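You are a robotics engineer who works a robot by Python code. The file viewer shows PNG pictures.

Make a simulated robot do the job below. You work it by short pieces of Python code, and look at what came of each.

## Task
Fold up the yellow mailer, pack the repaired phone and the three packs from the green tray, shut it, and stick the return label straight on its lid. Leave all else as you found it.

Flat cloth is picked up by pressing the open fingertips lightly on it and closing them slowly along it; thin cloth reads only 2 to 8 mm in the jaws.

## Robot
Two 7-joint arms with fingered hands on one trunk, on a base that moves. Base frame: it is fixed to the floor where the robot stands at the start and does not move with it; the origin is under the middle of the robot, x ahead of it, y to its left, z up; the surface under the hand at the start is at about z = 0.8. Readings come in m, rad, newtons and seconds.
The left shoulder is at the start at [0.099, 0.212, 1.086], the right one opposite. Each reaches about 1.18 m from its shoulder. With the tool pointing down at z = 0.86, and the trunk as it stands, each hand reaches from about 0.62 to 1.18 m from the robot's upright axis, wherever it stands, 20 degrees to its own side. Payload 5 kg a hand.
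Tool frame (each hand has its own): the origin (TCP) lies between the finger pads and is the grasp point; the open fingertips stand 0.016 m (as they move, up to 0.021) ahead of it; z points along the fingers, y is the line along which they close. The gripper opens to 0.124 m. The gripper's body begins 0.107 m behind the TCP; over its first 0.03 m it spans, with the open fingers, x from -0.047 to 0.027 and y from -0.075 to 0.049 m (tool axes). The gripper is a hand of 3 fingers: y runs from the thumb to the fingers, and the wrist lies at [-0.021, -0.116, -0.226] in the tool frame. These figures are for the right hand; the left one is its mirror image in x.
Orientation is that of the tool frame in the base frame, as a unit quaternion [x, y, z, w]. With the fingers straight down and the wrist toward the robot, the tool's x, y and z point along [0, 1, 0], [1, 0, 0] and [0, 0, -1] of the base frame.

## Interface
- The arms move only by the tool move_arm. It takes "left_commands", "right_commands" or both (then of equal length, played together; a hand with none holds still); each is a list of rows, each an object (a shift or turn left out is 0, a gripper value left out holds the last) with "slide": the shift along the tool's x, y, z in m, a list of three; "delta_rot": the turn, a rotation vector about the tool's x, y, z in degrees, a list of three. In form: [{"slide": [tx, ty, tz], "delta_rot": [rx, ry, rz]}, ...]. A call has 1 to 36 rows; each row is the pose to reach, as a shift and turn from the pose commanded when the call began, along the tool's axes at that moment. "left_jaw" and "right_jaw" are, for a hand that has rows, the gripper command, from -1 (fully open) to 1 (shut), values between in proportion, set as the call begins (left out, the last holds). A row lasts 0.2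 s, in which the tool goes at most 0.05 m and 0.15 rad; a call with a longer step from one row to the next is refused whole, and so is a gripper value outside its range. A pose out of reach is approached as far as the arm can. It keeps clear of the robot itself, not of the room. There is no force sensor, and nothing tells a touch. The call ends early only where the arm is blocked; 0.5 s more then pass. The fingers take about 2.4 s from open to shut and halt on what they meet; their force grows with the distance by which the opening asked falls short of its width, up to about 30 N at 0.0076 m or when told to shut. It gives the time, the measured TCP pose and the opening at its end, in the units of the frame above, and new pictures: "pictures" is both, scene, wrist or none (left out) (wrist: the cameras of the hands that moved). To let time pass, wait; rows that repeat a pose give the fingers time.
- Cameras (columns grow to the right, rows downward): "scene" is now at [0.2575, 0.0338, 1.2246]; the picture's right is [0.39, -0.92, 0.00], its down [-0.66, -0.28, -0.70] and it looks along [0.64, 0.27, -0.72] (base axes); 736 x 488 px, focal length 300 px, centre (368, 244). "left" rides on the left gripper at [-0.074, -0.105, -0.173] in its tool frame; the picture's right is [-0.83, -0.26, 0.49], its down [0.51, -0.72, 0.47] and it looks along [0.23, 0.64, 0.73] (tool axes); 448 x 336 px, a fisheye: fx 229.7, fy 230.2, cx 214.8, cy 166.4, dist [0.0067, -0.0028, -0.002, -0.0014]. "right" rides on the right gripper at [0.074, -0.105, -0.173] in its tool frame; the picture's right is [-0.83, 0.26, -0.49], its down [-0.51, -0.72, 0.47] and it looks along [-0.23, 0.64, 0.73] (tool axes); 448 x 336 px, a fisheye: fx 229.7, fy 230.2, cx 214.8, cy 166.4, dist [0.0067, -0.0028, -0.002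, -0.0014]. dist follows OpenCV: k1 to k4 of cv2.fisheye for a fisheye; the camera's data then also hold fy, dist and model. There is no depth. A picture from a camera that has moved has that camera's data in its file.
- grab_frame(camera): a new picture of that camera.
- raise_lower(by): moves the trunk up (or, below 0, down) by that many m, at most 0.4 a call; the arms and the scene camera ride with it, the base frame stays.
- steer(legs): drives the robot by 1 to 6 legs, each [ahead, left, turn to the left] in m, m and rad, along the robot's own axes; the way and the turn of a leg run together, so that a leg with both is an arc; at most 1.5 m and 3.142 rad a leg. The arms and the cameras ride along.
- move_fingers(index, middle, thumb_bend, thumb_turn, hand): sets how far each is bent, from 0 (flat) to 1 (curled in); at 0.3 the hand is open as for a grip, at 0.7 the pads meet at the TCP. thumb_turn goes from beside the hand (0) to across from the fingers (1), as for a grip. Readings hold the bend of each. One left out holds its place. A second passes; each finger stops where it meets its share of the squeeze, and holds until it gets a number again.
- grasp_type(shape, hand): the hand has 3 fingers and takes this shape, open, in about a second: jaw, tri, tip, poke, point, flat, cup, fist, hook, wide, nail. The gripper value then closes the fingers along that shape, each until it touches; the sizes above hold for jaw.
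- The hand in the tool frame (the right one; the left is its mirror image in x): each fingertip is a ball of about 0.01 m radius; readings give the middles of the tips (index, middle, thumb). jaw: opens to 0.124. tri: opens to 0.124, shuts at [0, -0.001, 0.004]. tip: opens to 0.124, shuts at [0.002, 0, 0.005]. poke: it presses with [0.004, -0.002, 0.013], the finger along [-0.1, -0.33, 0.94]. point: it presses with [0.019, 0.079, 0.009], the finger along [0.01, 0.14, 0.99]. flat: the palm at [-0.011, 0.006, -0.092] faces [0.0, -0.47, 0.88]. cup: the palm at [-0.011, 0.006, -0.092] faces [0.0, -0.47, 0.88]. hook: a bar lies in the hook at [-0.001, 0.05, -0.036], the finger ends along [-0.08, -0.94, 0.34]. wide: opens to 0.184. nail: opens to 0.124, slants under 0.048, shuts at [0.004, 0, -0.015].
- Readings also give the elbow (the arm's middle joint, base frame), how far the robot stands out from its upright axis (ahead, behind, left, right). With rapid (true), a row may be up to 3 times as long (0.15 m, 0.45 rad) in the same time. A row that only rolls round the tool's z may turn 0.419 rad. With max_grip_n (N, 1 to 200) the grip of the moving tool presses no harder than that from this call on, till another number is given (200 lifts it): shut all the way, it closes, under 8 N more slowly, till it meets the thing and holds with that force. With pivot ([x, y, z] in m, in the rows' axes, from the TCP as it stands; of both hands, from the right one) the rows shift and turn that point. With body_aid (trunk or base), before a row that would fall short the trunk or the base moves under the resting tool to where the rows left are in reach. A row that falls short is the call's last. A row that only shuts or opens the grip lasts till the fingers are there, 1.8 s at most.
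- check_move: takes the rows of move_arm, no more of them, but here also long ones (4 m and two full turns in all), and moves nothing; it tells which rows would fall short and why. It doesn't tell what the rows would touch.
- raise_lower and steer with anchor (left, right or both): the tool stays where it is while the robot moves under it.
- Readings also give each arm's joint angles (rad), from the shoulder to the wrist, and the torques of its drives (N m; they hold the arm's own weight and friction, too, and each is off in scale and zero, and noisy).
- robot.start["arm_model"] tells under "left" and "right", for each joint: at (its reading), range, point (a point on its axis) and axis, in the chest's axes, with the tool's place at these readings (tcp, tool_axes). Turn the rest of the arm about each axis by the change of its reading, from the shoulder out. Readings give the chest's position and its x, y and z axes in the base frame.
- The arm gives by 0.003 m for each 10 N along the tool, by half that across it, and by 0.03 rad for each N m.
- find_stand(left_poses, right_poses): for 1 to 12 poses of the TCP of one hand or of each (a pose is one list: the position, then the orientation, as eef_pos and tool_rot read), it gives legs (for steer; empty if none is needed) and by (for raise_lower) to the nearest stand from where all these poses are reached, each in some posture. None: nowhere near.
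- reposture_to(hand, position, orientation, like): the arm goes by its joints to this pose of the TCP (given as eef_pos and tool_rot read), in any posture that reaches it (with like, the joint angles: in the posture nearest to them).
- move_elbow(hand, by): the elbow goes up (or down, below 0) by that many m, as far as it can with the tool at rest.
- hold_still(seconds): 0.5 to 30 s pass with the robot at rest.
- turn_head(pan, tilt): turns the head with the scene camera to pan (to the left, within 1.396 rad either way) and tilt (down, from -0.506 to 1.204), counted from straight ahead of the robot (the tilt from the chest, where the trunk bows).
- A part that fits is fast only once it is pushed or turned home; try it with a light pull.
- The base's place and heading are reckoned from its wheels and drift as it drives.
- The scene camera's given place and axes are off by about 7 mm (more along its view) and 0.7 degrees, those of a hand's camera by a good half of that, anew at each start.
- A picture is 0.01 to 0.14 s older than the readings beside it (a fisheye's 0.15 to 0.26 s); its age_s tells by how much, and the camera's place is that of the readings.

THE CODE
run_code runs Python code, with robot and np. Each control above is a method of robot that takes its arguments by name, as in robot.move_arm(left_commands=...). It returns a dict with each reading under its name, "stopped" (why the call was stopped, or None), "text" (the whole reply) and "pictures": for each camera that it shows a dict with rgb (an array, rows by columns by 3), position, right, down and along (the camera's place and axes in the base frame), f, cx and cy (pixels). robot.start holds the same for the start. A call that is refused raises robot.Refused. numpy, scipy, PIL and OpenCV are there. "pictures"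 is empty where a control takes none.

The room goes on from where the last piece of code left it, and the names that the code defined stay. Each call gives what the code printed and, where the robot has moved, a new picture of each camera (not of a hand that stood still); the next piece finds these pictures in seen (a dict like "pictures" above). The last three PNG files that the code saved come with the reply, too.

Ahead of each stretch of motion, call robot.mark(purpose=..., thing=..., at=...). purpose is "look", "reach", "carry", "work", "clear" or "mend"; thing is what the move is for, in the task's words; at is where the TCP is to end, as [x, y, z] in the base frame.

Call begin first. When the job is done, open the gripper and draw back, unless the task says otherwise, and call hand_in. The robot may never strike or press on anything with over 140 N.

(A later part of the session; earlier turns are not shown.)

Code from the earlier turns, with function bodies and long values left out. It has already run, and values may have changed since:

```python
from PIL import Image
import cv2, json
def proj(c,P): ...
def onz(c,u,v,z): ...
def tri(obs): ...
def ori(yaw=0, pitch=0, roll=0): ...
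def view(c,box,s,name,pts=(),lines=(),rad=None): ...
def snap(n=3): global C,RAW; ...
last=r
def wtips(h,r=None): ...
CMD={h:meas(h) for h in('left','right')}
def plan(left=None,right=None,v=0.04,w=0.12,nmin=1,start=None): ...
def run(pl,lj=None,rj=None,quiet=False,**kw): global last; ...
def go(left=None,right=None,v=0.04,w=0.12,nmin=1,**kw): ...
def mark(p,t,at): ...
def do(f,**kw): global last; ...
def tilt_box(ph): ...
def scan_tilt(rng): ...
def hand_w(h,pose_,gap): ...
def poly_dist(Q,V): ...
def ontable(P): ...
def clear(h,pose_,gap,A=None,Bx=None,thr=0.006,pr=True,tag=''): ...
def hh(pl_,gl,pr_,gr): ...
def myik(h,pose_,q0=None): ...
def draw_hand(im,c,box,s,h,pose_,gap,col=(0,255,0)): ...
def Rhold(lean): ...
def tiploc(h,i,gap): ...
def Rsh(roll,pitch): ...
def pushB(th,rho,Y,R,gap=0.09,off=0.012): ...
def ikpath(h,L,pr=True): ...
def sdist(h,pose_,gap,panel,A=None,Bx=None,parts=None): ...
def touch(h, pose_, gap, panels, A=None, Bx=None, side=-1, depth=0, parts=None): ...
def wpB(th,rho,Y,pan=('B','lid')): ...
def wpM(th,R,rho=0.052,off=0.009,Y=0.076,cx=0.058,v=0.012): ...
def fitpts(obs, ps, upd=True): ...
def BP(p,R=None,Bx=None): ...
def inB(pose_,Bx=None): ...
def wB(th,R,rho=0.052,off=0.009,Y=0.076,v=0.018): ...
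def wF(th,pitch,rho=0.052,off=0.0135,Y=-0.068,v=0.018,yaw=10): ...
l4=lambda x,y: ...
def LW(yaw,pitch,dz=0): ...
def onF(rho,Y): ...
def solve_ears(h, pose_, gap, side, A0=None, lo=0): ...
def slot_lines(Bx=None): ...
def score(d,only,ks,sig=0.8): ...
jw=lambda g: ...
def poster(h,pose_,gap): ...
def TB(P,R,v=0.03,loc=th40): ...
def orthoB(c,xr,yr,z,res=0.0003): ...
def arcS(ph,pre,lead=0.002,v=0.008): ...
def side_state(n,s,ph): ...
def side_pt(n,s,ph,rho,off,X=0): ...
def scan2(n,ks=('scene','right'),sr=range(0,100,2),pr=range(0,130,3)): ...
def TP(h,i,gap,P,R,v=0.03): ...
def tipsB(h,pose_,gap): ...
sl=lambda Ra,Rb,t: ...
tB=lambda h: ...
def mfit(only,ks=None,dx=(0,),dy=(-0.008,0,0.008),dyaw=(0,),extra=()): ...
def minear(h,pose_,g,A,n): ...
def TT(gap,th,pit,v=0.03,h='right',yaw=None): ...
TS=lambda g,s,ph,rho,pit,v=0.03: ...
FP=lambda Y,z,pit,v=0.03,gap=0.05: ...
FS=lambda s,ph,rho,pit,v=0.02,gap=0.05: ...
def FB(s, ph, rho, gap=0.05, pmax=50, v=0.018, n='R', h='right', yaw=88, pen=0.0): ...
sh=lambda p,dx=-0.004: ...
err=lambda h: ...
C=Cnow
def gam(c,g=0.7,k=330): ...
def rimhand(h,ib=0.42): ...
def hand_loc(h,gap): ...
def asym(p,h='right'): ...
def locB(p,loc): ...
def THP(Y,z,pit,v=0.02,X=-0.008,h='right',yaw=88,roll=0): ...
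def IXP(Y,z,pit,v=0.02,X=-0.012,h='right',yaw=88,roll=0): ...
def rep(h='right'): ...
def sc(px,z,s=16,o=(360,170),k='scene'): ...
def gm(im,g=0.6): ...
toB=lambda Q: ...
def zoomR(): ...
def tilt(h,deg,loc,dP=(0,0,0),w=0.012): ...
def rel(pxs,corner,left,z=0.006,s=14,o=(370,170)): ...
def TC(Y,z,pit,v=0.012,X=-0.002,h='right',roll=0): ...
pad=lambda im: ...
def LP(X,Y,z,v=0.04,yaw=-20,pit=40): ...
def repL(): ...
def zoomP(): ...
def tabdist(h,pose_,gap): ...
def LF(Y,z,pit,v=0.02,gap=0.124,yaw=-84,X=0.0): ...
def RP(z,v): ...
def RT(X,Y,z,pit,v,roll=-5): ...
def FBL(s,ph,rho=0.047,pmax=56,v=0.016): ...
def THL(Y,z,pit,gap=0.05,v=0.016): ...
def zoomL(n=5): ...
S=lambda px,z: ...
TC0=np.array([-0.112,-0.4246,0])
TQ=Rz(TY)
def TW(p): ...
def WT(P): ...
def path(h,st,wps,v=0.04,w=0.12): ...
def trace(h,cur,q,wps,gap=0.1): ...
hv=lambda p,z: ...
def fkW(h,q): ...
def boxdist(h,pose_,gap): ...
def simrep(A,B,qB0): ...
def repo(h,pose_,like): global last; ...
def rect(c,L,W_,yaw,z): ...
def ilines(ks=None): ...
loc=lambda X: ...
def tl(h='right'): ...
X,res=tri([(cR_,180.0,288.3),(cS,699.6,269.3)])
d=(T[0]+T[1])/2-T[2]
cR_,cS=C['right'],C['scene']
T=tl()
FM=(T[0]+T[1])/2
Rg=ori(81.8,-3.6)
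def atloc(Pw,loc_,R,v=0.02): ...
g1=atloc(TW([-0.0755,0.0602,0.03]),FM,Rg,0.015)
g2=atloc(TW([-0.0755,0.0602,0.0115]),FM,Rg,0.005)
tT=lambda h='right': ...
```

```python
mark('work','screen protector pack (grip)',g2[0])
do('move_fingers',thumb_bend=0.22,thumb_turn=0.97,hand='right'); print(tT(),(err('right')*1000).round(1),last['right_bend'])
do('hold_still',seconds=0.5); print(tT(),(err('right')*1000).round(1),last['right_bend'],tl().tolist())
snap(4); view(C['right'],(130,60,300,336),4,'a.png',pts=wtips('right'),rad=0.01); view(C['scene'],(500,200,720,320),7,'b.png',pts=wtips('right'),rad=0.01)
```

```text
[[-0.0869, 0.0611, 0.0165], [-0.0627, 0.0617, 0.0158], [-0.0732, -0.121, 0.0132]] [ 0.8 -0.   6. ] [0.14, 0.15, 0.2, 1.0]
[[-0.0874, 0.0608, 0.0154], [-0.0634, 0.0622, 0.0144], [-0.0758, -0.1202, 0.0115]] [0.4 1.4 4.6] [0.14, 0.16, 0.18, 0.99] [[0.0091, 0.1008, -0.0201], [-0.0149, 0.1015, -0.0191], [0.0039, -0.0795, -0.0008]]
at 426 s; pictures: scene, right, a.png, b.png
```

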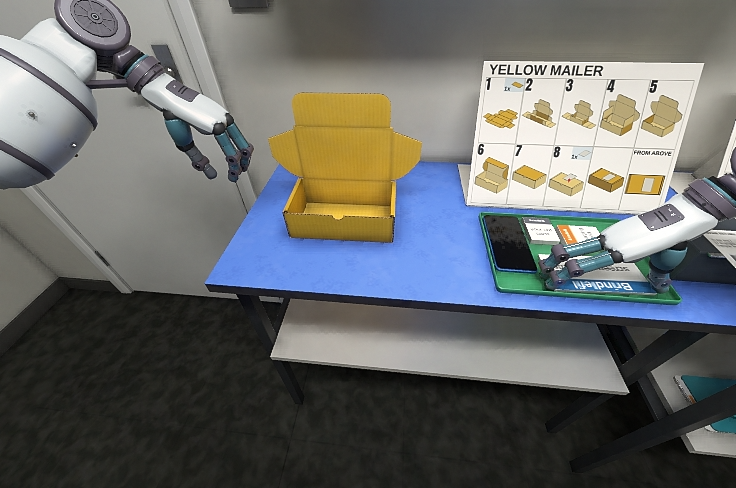

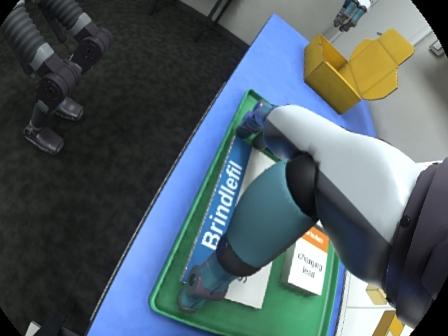

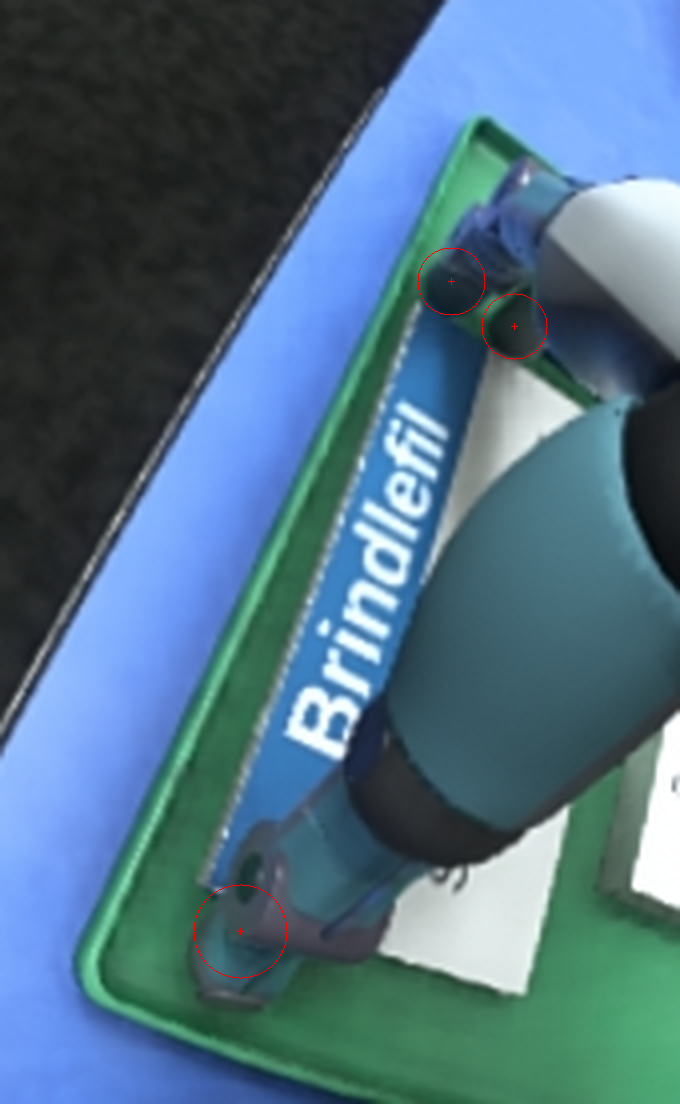

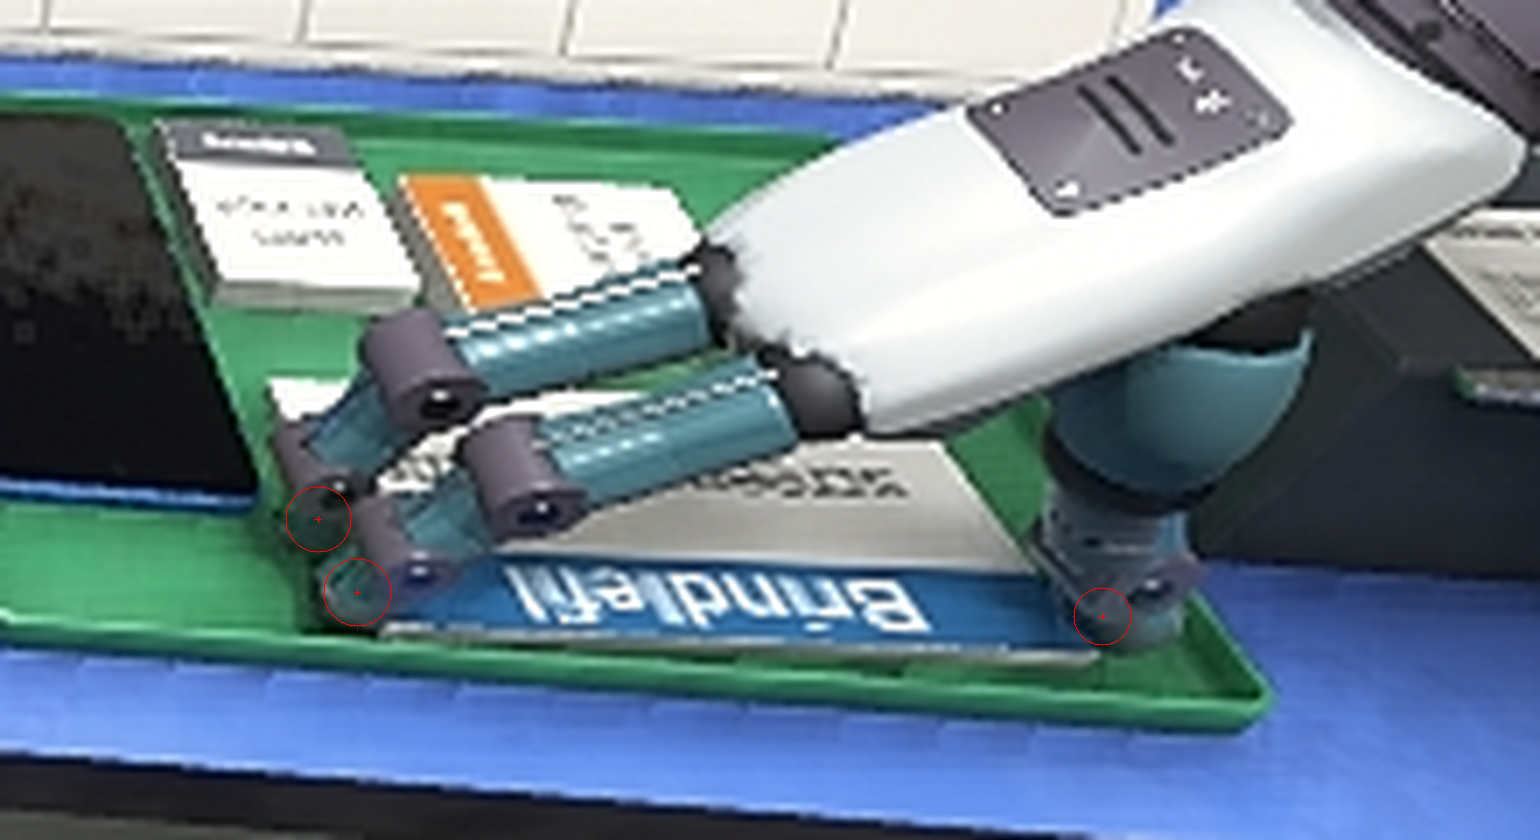

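```python
Pc,Rc=CMD['right']
mark('carry','screen protector pack',BP([0,0,0.04])[0])
go(right=[(Pc+[0,0,0.012],Rc,0.004),(Pc+[0,0,0.035],Rc,0.008)],quiet=True)
print(tT(),(err('right')*1000).round(1),last['right_bend'],tl().tolist())
snap(4); view(C['right'],(130,60,300,336),4,'a.png',pts=wtips('right'),rad=0.01); view(C['scene'],(500,200,720,320),7,'b.png',pts=wtips('right'),rad=0.01)
```

```text
[[-0.0876, 0.0601, 0.0466], [-0.0629, 0.0607, 0.0466], [-0.0744, -0.1194, 0.0377]] [ 0.9  0.  -0.5] [0.15, 0.16, 0.24, 0.98] [[0.0099, 0.1018, -0.0191], [-0.0149, 0.1015, -0.0191], [0.0033, -0.0771, 0.001]]
at 428 s; pictures: scene, right, a.png, b.png
```

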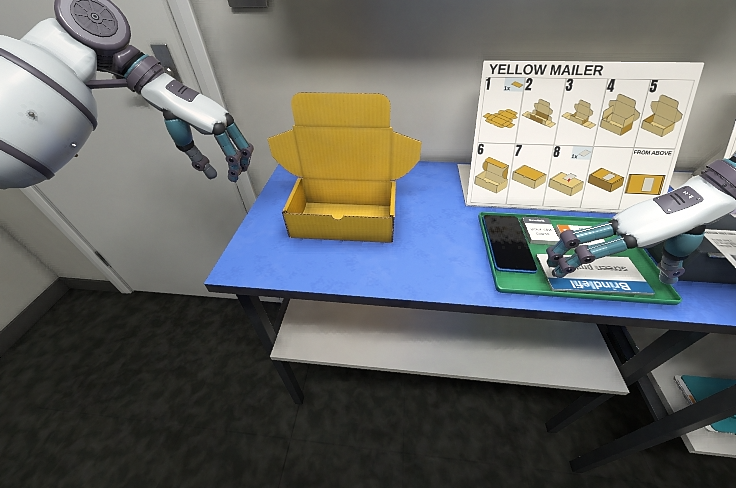

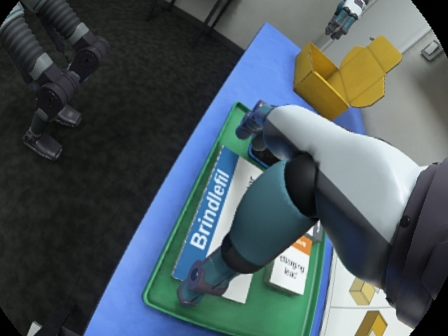

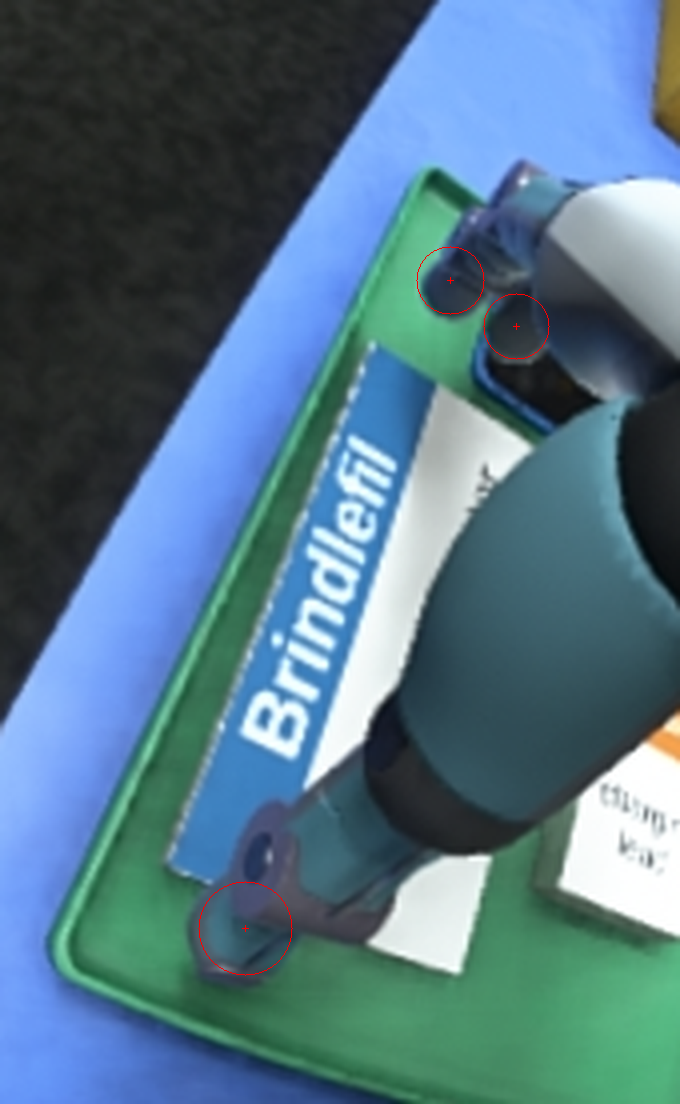

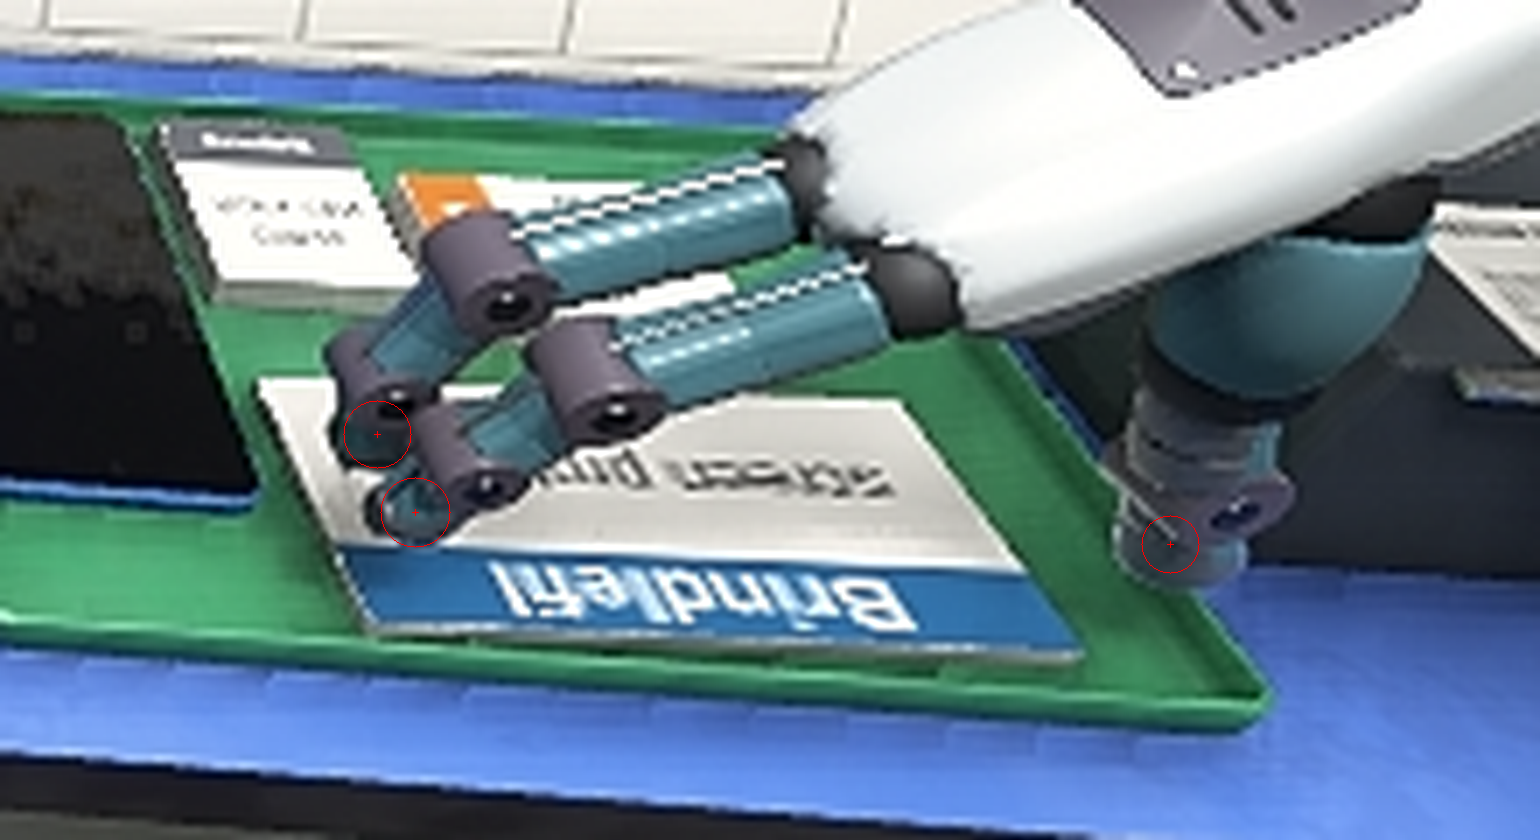

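```python
cR_,cS=C['right'],C['scene']
r4=lambda a,b:(130+a/4,60+b/4); s7=lambda a,b:(500+a/7,200+b/7)
for nm,a,b in (('FL',(372,342),(372,622)),('FR',(167,864),(1085,655)),('BR',(461,974),(901,401))):
    X,res=tri([(cR_,*r4(*a)),(cS,*s7(*b))]); print(nm,WT(X).round(4),res,WT(onz(cR_,*r4(*a),0.0095)).round(4),WT(onz(cS,*s7(*b),0.0095)).round(4))
print('BL',WT(onz(cS,*s7(256,378),0.0095)).round(4))
print('phone',[WT(onz(cR_,*r4(a,b),0.012)).round(4).tolist() for a,b in ((478,368),(510,408),(550,428))],[WT(onz(cS,*s7(a,b),0.012)).round(4).tolist() for a,b in ((255,485),(200,320),(100,488))])
print('rim',WT(onz(cR_,*r4(150,995),0.013)).round(4),WT(onz(cR_,*r4(150,745),0.013)).round(4),WT(onz(cR_,*r4(335,375),0.013)).round(4))
view(cR_,(200,100,280,180),12,'a.png',pts=wtips('right'),rad=0.01)
```

```text
FL [-0.0919  0.0564  0.01  ] [array([-0.2,  0. ]), array([-0. , -0.1])] [-0.0915  0.057   0.0095] [-0.0918  0.0561  0.0095]
FR [-0.0871 -0.1104  0.0103] [array([-0.6, -0. ]), array([-0.2, -0.3])] [-0.0863 -0.11    0.0095] [-0.087  -0.1113  0.0095]
BR [-0.0037 -0.1081  0.0115] [array([-1., -0.]), array([-0.1, -0.5])] [-0.0011 -0.1075  0.0095] [-0.003  -0.1098  0.0095]
BL [-0.0088  0.06    0.0095]
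phone [[-0.0551, 0.0723, 0.012], [-0.0394, 0.0655, 0.012], [-0.0223, 0.0688, 0.012]] [[-0.0508, 0.0732, 0.012], [0.0105, 0.0706, 0.012], [-0.0553, 0.1134, 0.012]]
rim [-0.0792 -0.1399  0.013 ] [-0.1021 -0.0872  0.013 ] [-0.0988  0.0342  0.013 ]
at 428 s; pictures: a.png
```

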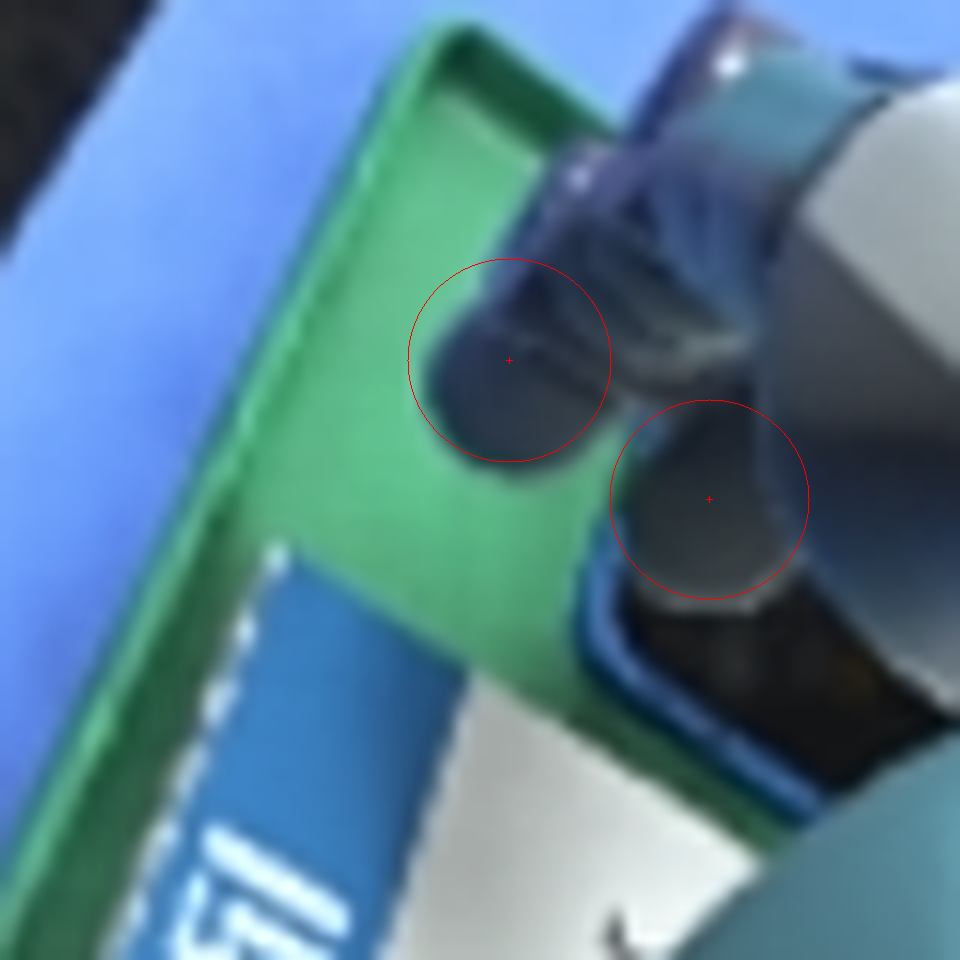

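```python
Rg=ori(81.8,-5.7)
g1=atloc(TW([-0.0748,0.0705,0.024]),FM,Rg,0.008); g2=atloc(TW([-0.0748,0.0705,0.0100]),FM,Rg,0.004)
mark('mend','screen protector pack (grip again)',g2[0])
do('move_fingers',thumb_bend=0.10,thumb_turn=0.96,hand='right'); print(tl().tolist())
go(right=[g1,g2],quiet=True); print(tT(),(err('right')*1000).round(1),last['right_bend'])
do('move_fingers',thumb_bend=0.21,thumb_turn=0.98,hand='right'); print(tT(),(err('right')*1000).round(1),last['right_bend'])
do('hold_still',seconds=0.5); print(tT(),(err('right')*1000).round(1),last['right_bend'],tl().tolist())
snap(4); view(C['right'],(130,60,300,336),4,'a.png',pts=wtips('right'),rad=0.01); view(C['scene'],(500,200,720,320),7,'b.png',pts=wtips('right'),rad=0.01)
```

```text
[[0.0099, 0.1018, -0.0191], [-0.0149, 0.1015, -0.0191], [0.0084, -0.0918, -0.0058]]
[[-0.0859, 0.0693, 0.0149], [-0.0611, 0.07, 0.015], [-0.0772, -0.1245, 0.0182]] [ 1.9 -1.   3. ] [0.15, 0.16, 0.18, 0.96]
[[-0.0862, 0.0704, 0.0156], [-0.063, 0.0704, 0.0151], [-0.0759, -0.1135, 0.0139]] [ 0.3 -0.4  3.7] [0.14, 0.16, 0.24, 0.96]
[[-0.0861, 0.0705, 0.0155], [-0.0629, 0.0705, 0.015], [-0.0758, -0.1134, 0.0138]] [ 0.4 -0.3  3.6] [0.14, 0.16, 0.25, 0.95] [[0.0083, 0.1023, -0.0198], [-0.0149, 0.1015, -0.0191], [0.0052, -0.0809, -0.0012]]
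at 432 s; pictures: scene, right, a.png, b.png
```

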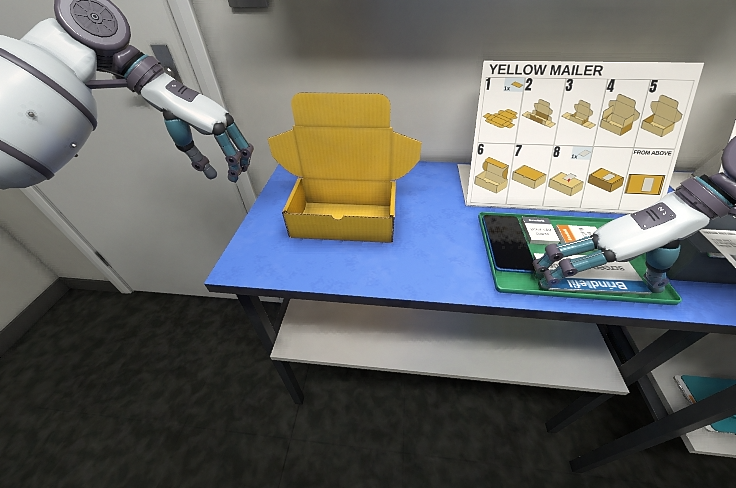

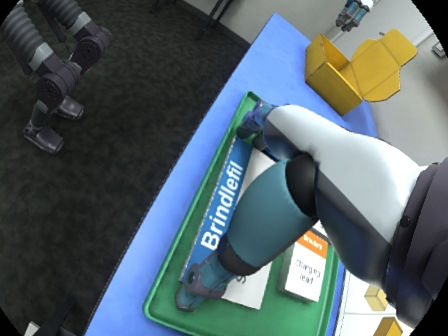

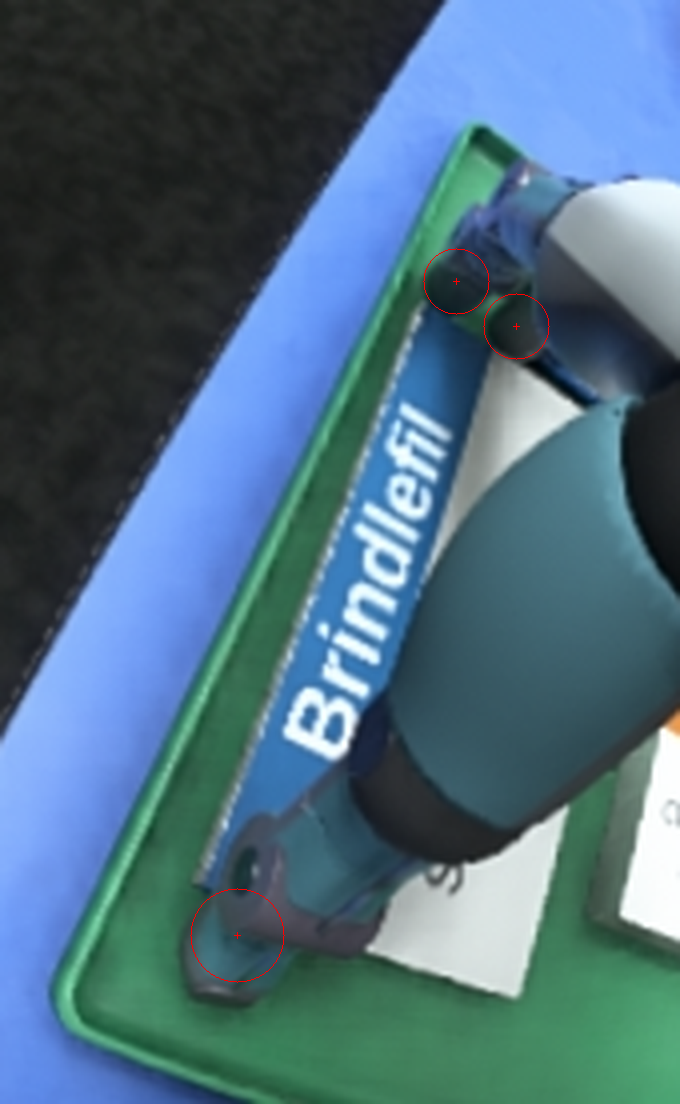

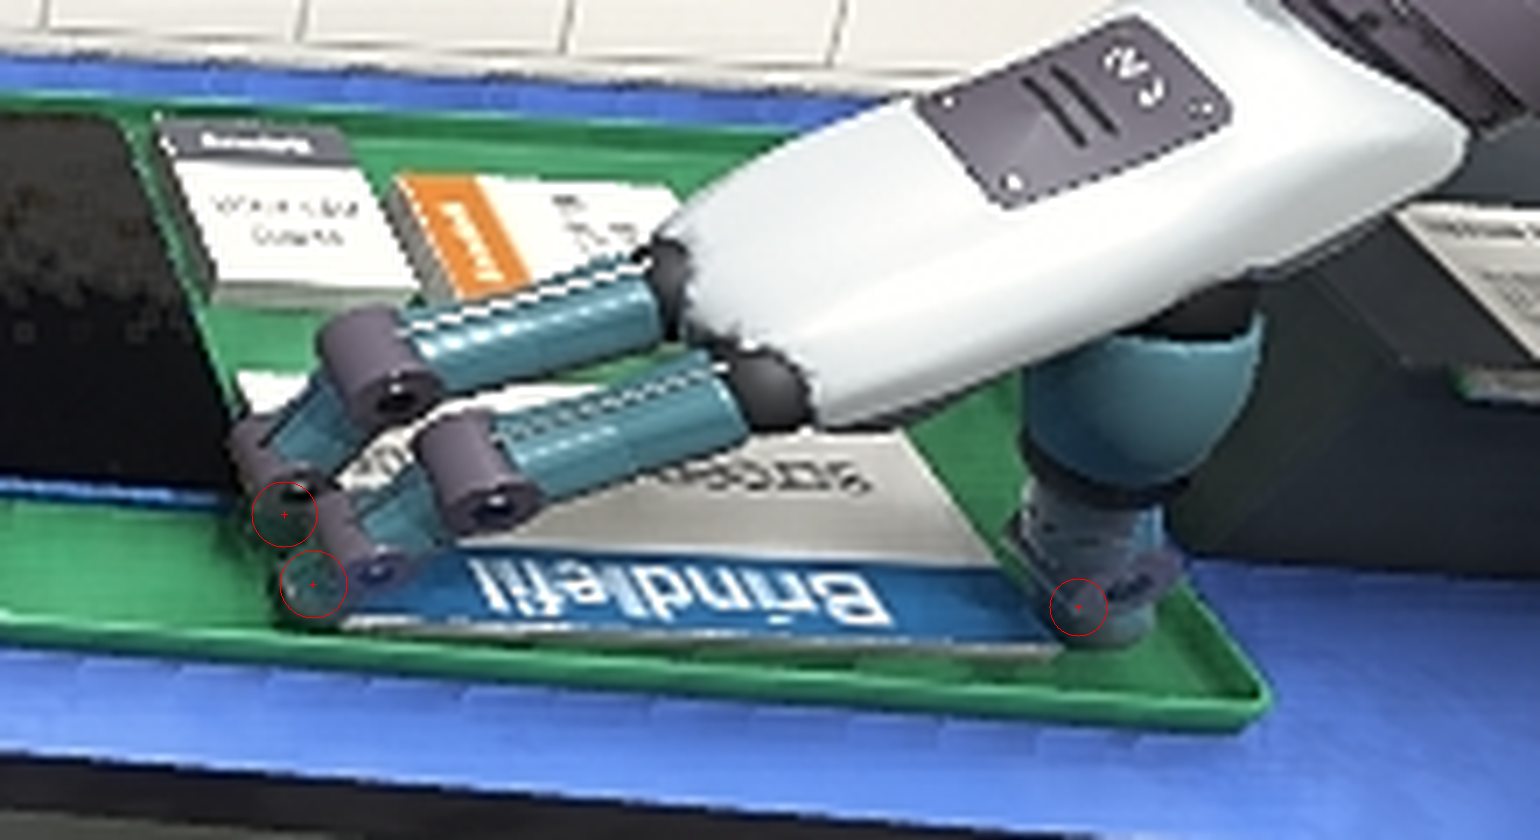

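```python
Pc,Rc=CMD['right']
go(right=[(Pc+[0,0,-0.007],Rc,0.0035)],quiet=True); print(tT(),(err('right')*1000).round(1),last['right_bend'])
mark('carry','screen protector pack',BP([0,0,0.04])[0])
go(right=[(Pc+[0,0,0.010],Rc,0.004),(Pc+[0,0,0.026],Rc,0.008)],quiet=True)
print(tT(),(err('right')*1000).round(1),last['right_bend'],tl().tolist())
snap(4); view(C['right'],(130,60,300,336),4,'a.png',pts=wtips('right'),rad=0.01); view(C['scene'],(500,200,720,320),7,'b.png',pts=wtips('right'),rad=0.01)
```

```text
[[-0.0859, 0.0718, 0.0138], [-0.0629, 0.073, 0.0149], [-0.0757, -0.1138, 0.0125]] [0.1 2.1 8.7] [0.14, 0.16, 0.24, 0.97]
[[-0.0865, 0.0696, 0.0369], [-0.0638, 0.0713, 0.0364], [-0.0768, -0.1132, 0.0368]] [-0.7 -0.   0.1] [0.15, 0.16, 0.29, 0.95] [[0.008, 0.1013, -0.0193], [-0.0147, 0.1022, -0.0189], [0.0047, -0.0809, -0.0011]]
at 435 s; pictures: scene, right, a.png, b.png
```

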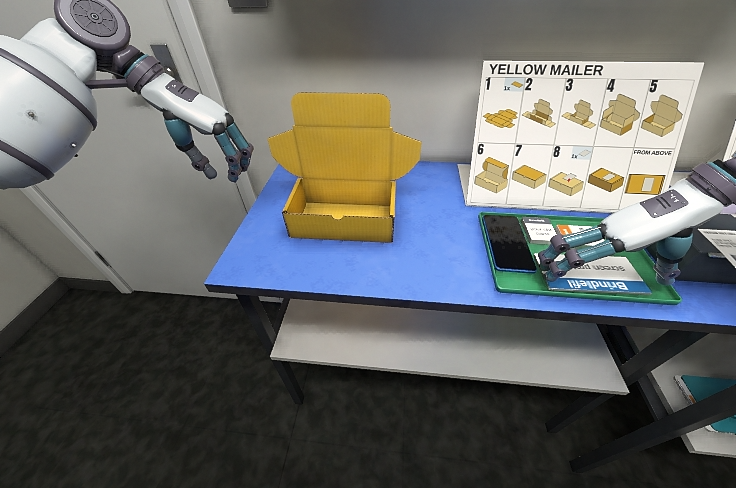

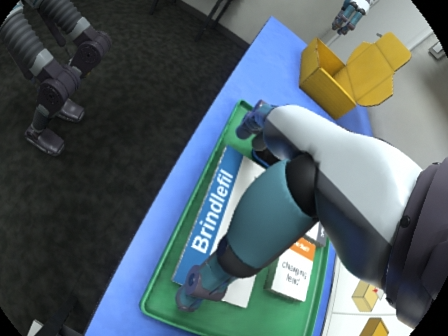

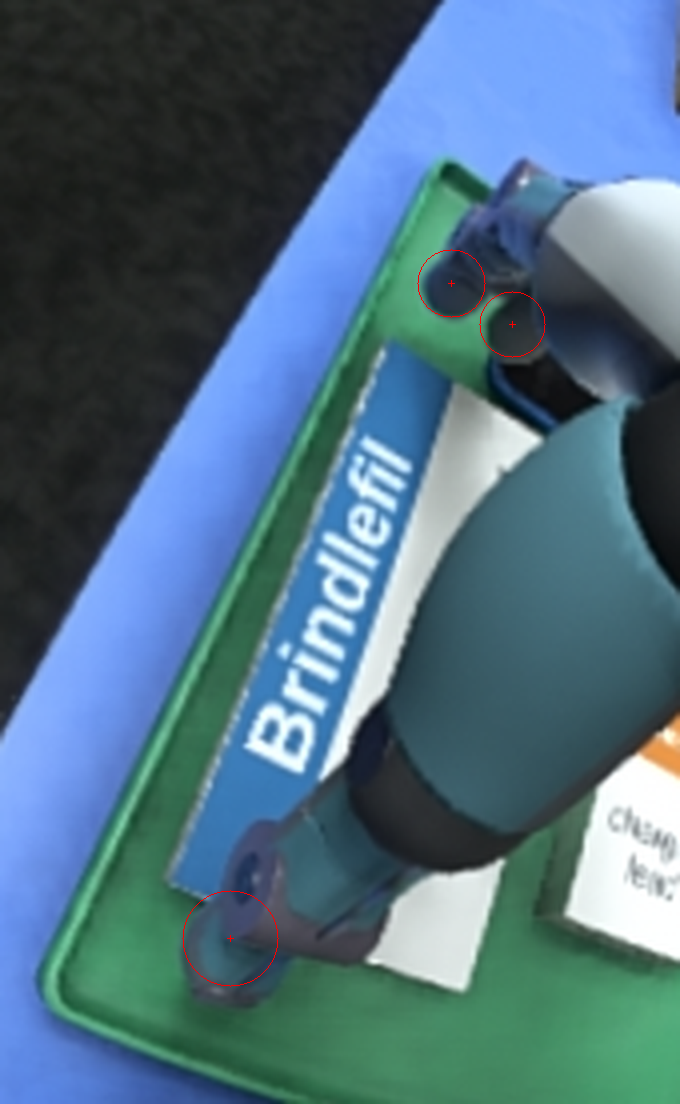

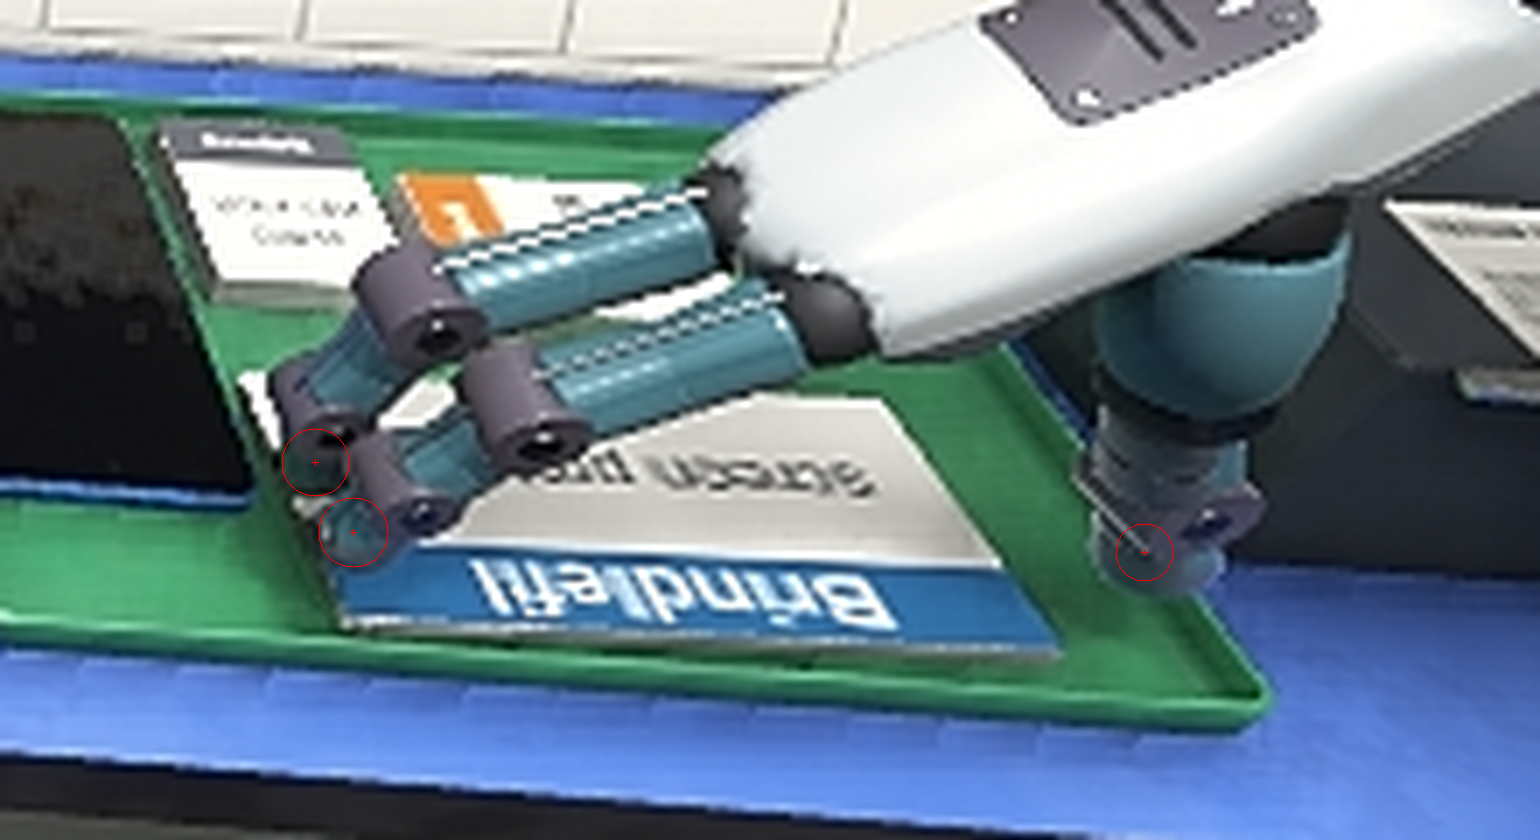

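```python
Rp=ori(-10,-9)
hovp=atloc(TW([0.086,0.110,0.040]),np.array([-0.003,0.095,-0.012]),Rp,0.03)
mid=(0.5*(CMD['right'][0]+hovp[0])+[0,0,0.012],ori(36,-7),0.03)
pl=plan(right=[mid,hovp],w=0.13); print(len(pl['right']))
for p in pl['right'][::2]:
    Pp,Rr,Nn=hand_w('right',p,0.124); print(poster('right',p,0.124),boxdist('right',p,0.124),[(p[0]+p[1]@t).round(3).tolist() for t in (np.array([0,0.1,-0.012]),np.array([0,-0.1,-0.012]))])
mark('reach','repaired phone',hovp[0])
run(pl,rj=jw(0.17),max_grip_n=16)
print(tl().tolist(),tT())
snap(6); cR_,cS=C['right'],C['scene']
view(cR_,(100,60,340,336),4,'a.png',pts=wtips('right'),rad=0.01); view(cS,(460,170,700,320),7,'b.png',pts=wtips('right'),rad=0.01)
```

```text
13
('md3', 0.168) (0.282, 'sR-md2') [[-0.157, -0.336, 0.032], [-0.21, -0.528, 0.053]]
('md3', 0.148) (0.261, 'sR-ix3') [[-0.121, -0.325, 0.038], [-0.218, -0.499, 0.06]]
('md3', 0.131) (0.241, 'sR-ix3') [[-0.087, -0.32, 0.043], [-0.224, -0.464, 0.066]]
('md3', 0.115) (0.227, 'sR-ix3') [[-0.058, -0.319, 0.046], [-0.225, -0.425, 0.071]]
('md3', 0.1) (0.211, 'wR-ix2') [[-0.033, -0.321, 0.044], [-0.222, -0.383, 0.071]]
('md3', 0.088) (0.194, 'wR-palm') [[-0.015, -0.325, 0.042], [-0.212, -0.339, 0.071]]
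('md3', 0.08) (0.178, 'wR-palm') [[-0.002, -0.329, 0.039], [-0.197, -0.295, 0.071]]
right tcp [-0.1021 -0.3139  0.0426] err mm [-0.4 -1.9 -0.4] rot err deg [-0.2 -0.1 -0.1] gap 0.17 bend [0.19, 0.2, 0.0, 1.0]
   tips [[-0.0081, -0.3228, 0.04], [-0.0097, -0.3443, 0.0384], [-0.1936, -0.2971, 0.0701]] q [ 1.95  1.25 -1.3   2.22  1.08 -1.44  1.16] tau [27.64, 6.21, 17.24, 0.77, -0.88, 0.54, -0.11] elbow [-0.47 -0.66  0.25]
[[0.0076, 0.0934, -0.012], [-0.0138, 0.0957, -0.0107], [0.0004, -0.0962, -0.0127]] [[0.0843, 0.1186, 0.04], [0.0864, 0.0972, 0.0384], [-0.1029, 0.111, 0.0701]]
at 438 s; pictures: scene, right, a.png, b.png
```

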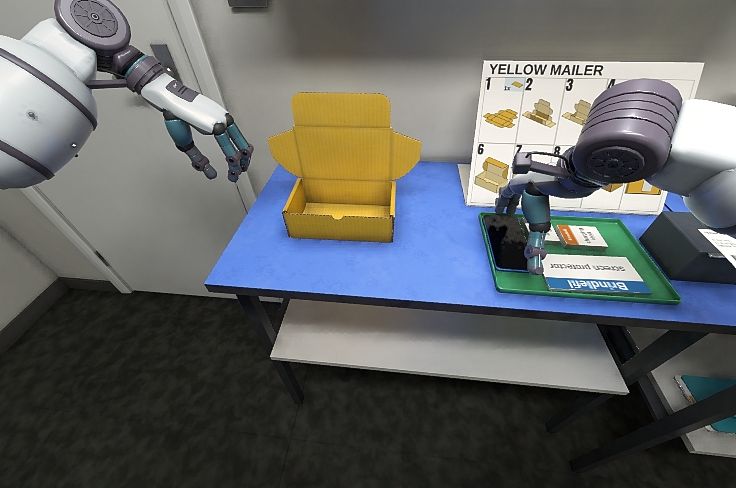

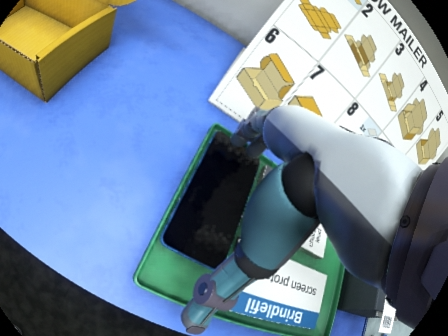

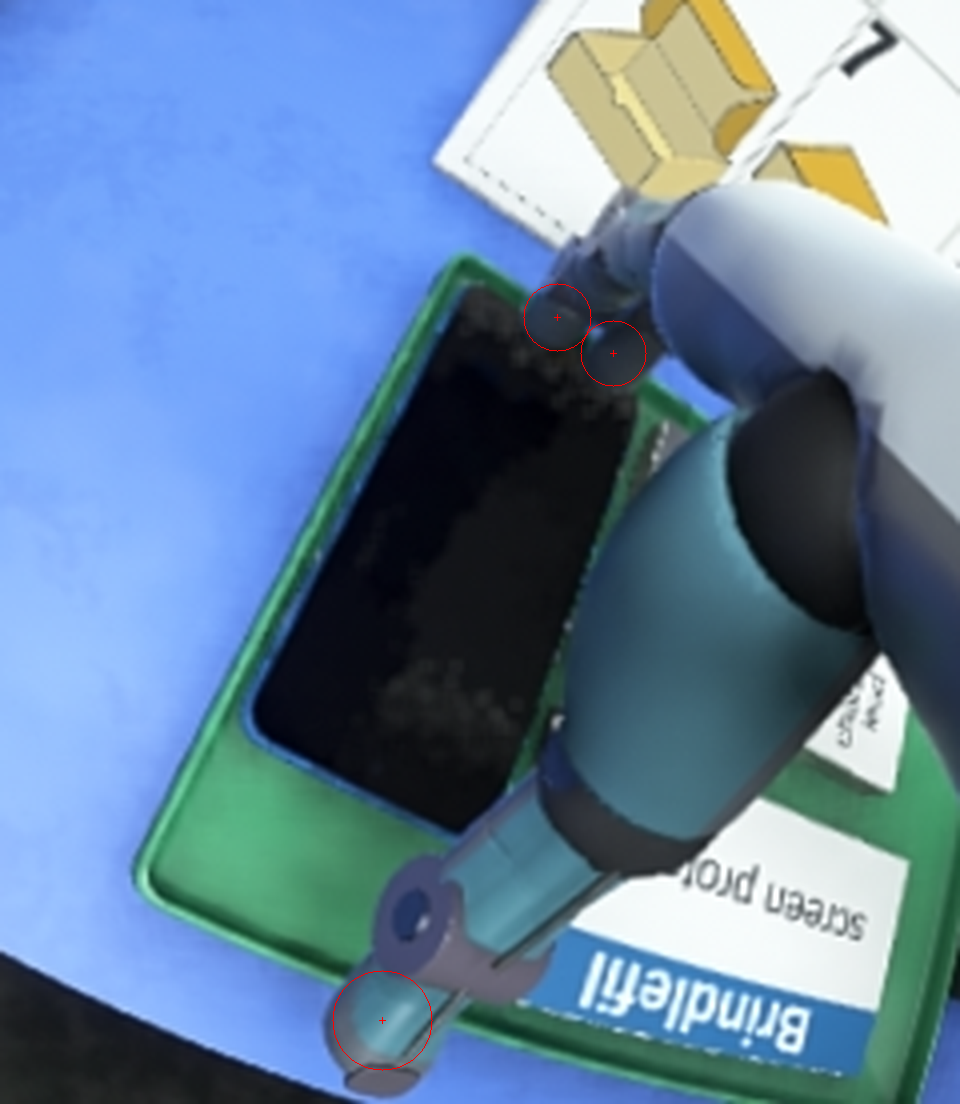

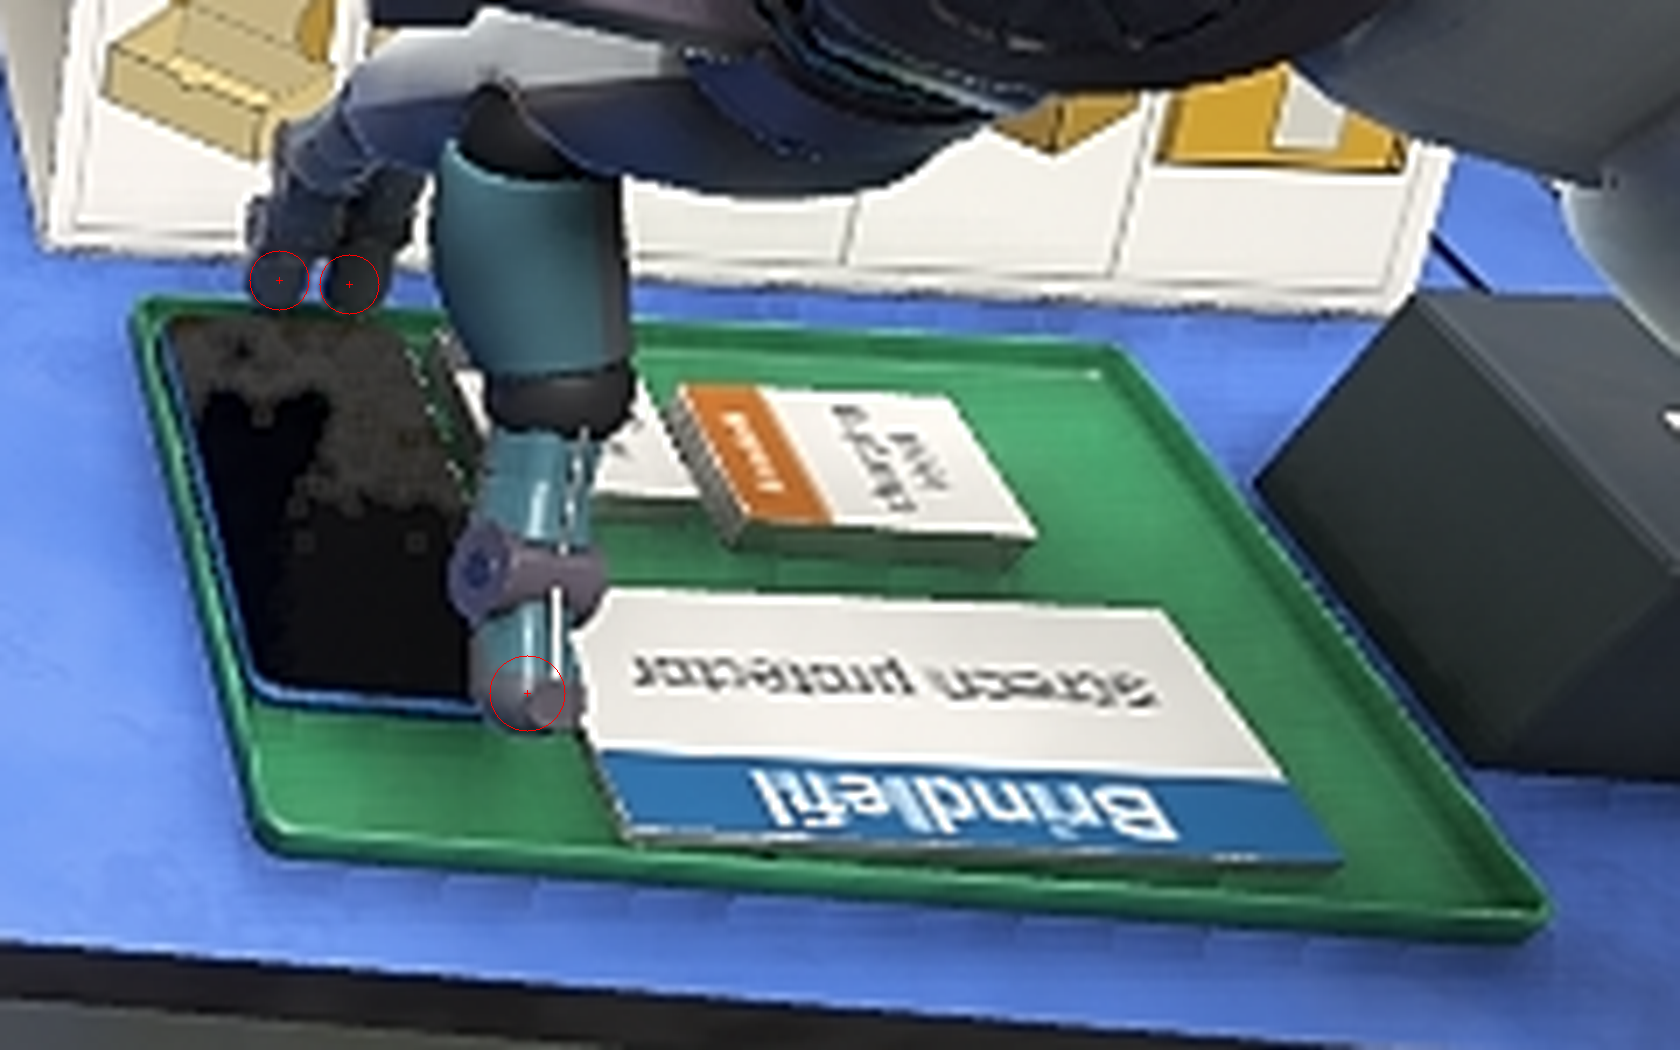

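```python
def orthoF(c,F,x0,x1,y0,y1,z,res=0.00025,name=None,grid=0.02,pts=()):
    xs=np.arange(x1,x0,-res); ys=np.arange(y1,y0,-res); Y,X=np.meshgrid(ys,xs)
    Q,O=F; Pw=np.stack([X,Y,np.full_like(X,z)],-1)@Q.T+O
    uv=proj(c,Pw).astype(np.float32)
    im=cv2.remap(np.ascontiguousarray(c['rgb']).astype(np.uint8),uv[...,0]-0.5,uv[...,1]-0.5,cv2.INTER_CUBIC)
    for x in np.arange(np.ceil(x0/grid)*grid,x1,grid):
        r=int(round((x1-x)/res)); cv2.putText(im,'%d'%round(x*1000),(2,r+4),0,0.4,(255,0,0),1)
        for y in np.arange(np.ceil(y0/grid)*grid,y1,grid): cv2.drawMarker(im,(int(round((y1-y)/res)),r),(255,0,0),cv2.MARKER_CROSS,5,1)
    for y in np.arange(np.ceil(y0/grid)*grid,y1,grid): cv2.putText(im,'%d'%round(y*1000),(int(round((y1-y)/res))-10,12),0,0.4,(255,0,0),1)
    for P in pts:
        q=(np.array(P)-O)@Q; cv2.circle(im,(int(round((y1-q[1])/res)),int(round((x1-q[0])/res))),int(0.01/res),(255,255,0),1)
    if name: Image.fromarray(im).save(name)
    return im
FT=(TQ,TC0)
a=orthoF(cR_,FT,-0.12,0.125,0.03,0.17,0.0125,pts=wtips('right')); b=orthoF(cS,FT,-0.12,0.125,0.03,0.17,0.0125,pts=wtips('right'))
Image.fromarray(gm(np.hstack([a,b]),0.7)).save('a.png')
```

```text
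at 438 s; pictures: a.png
```

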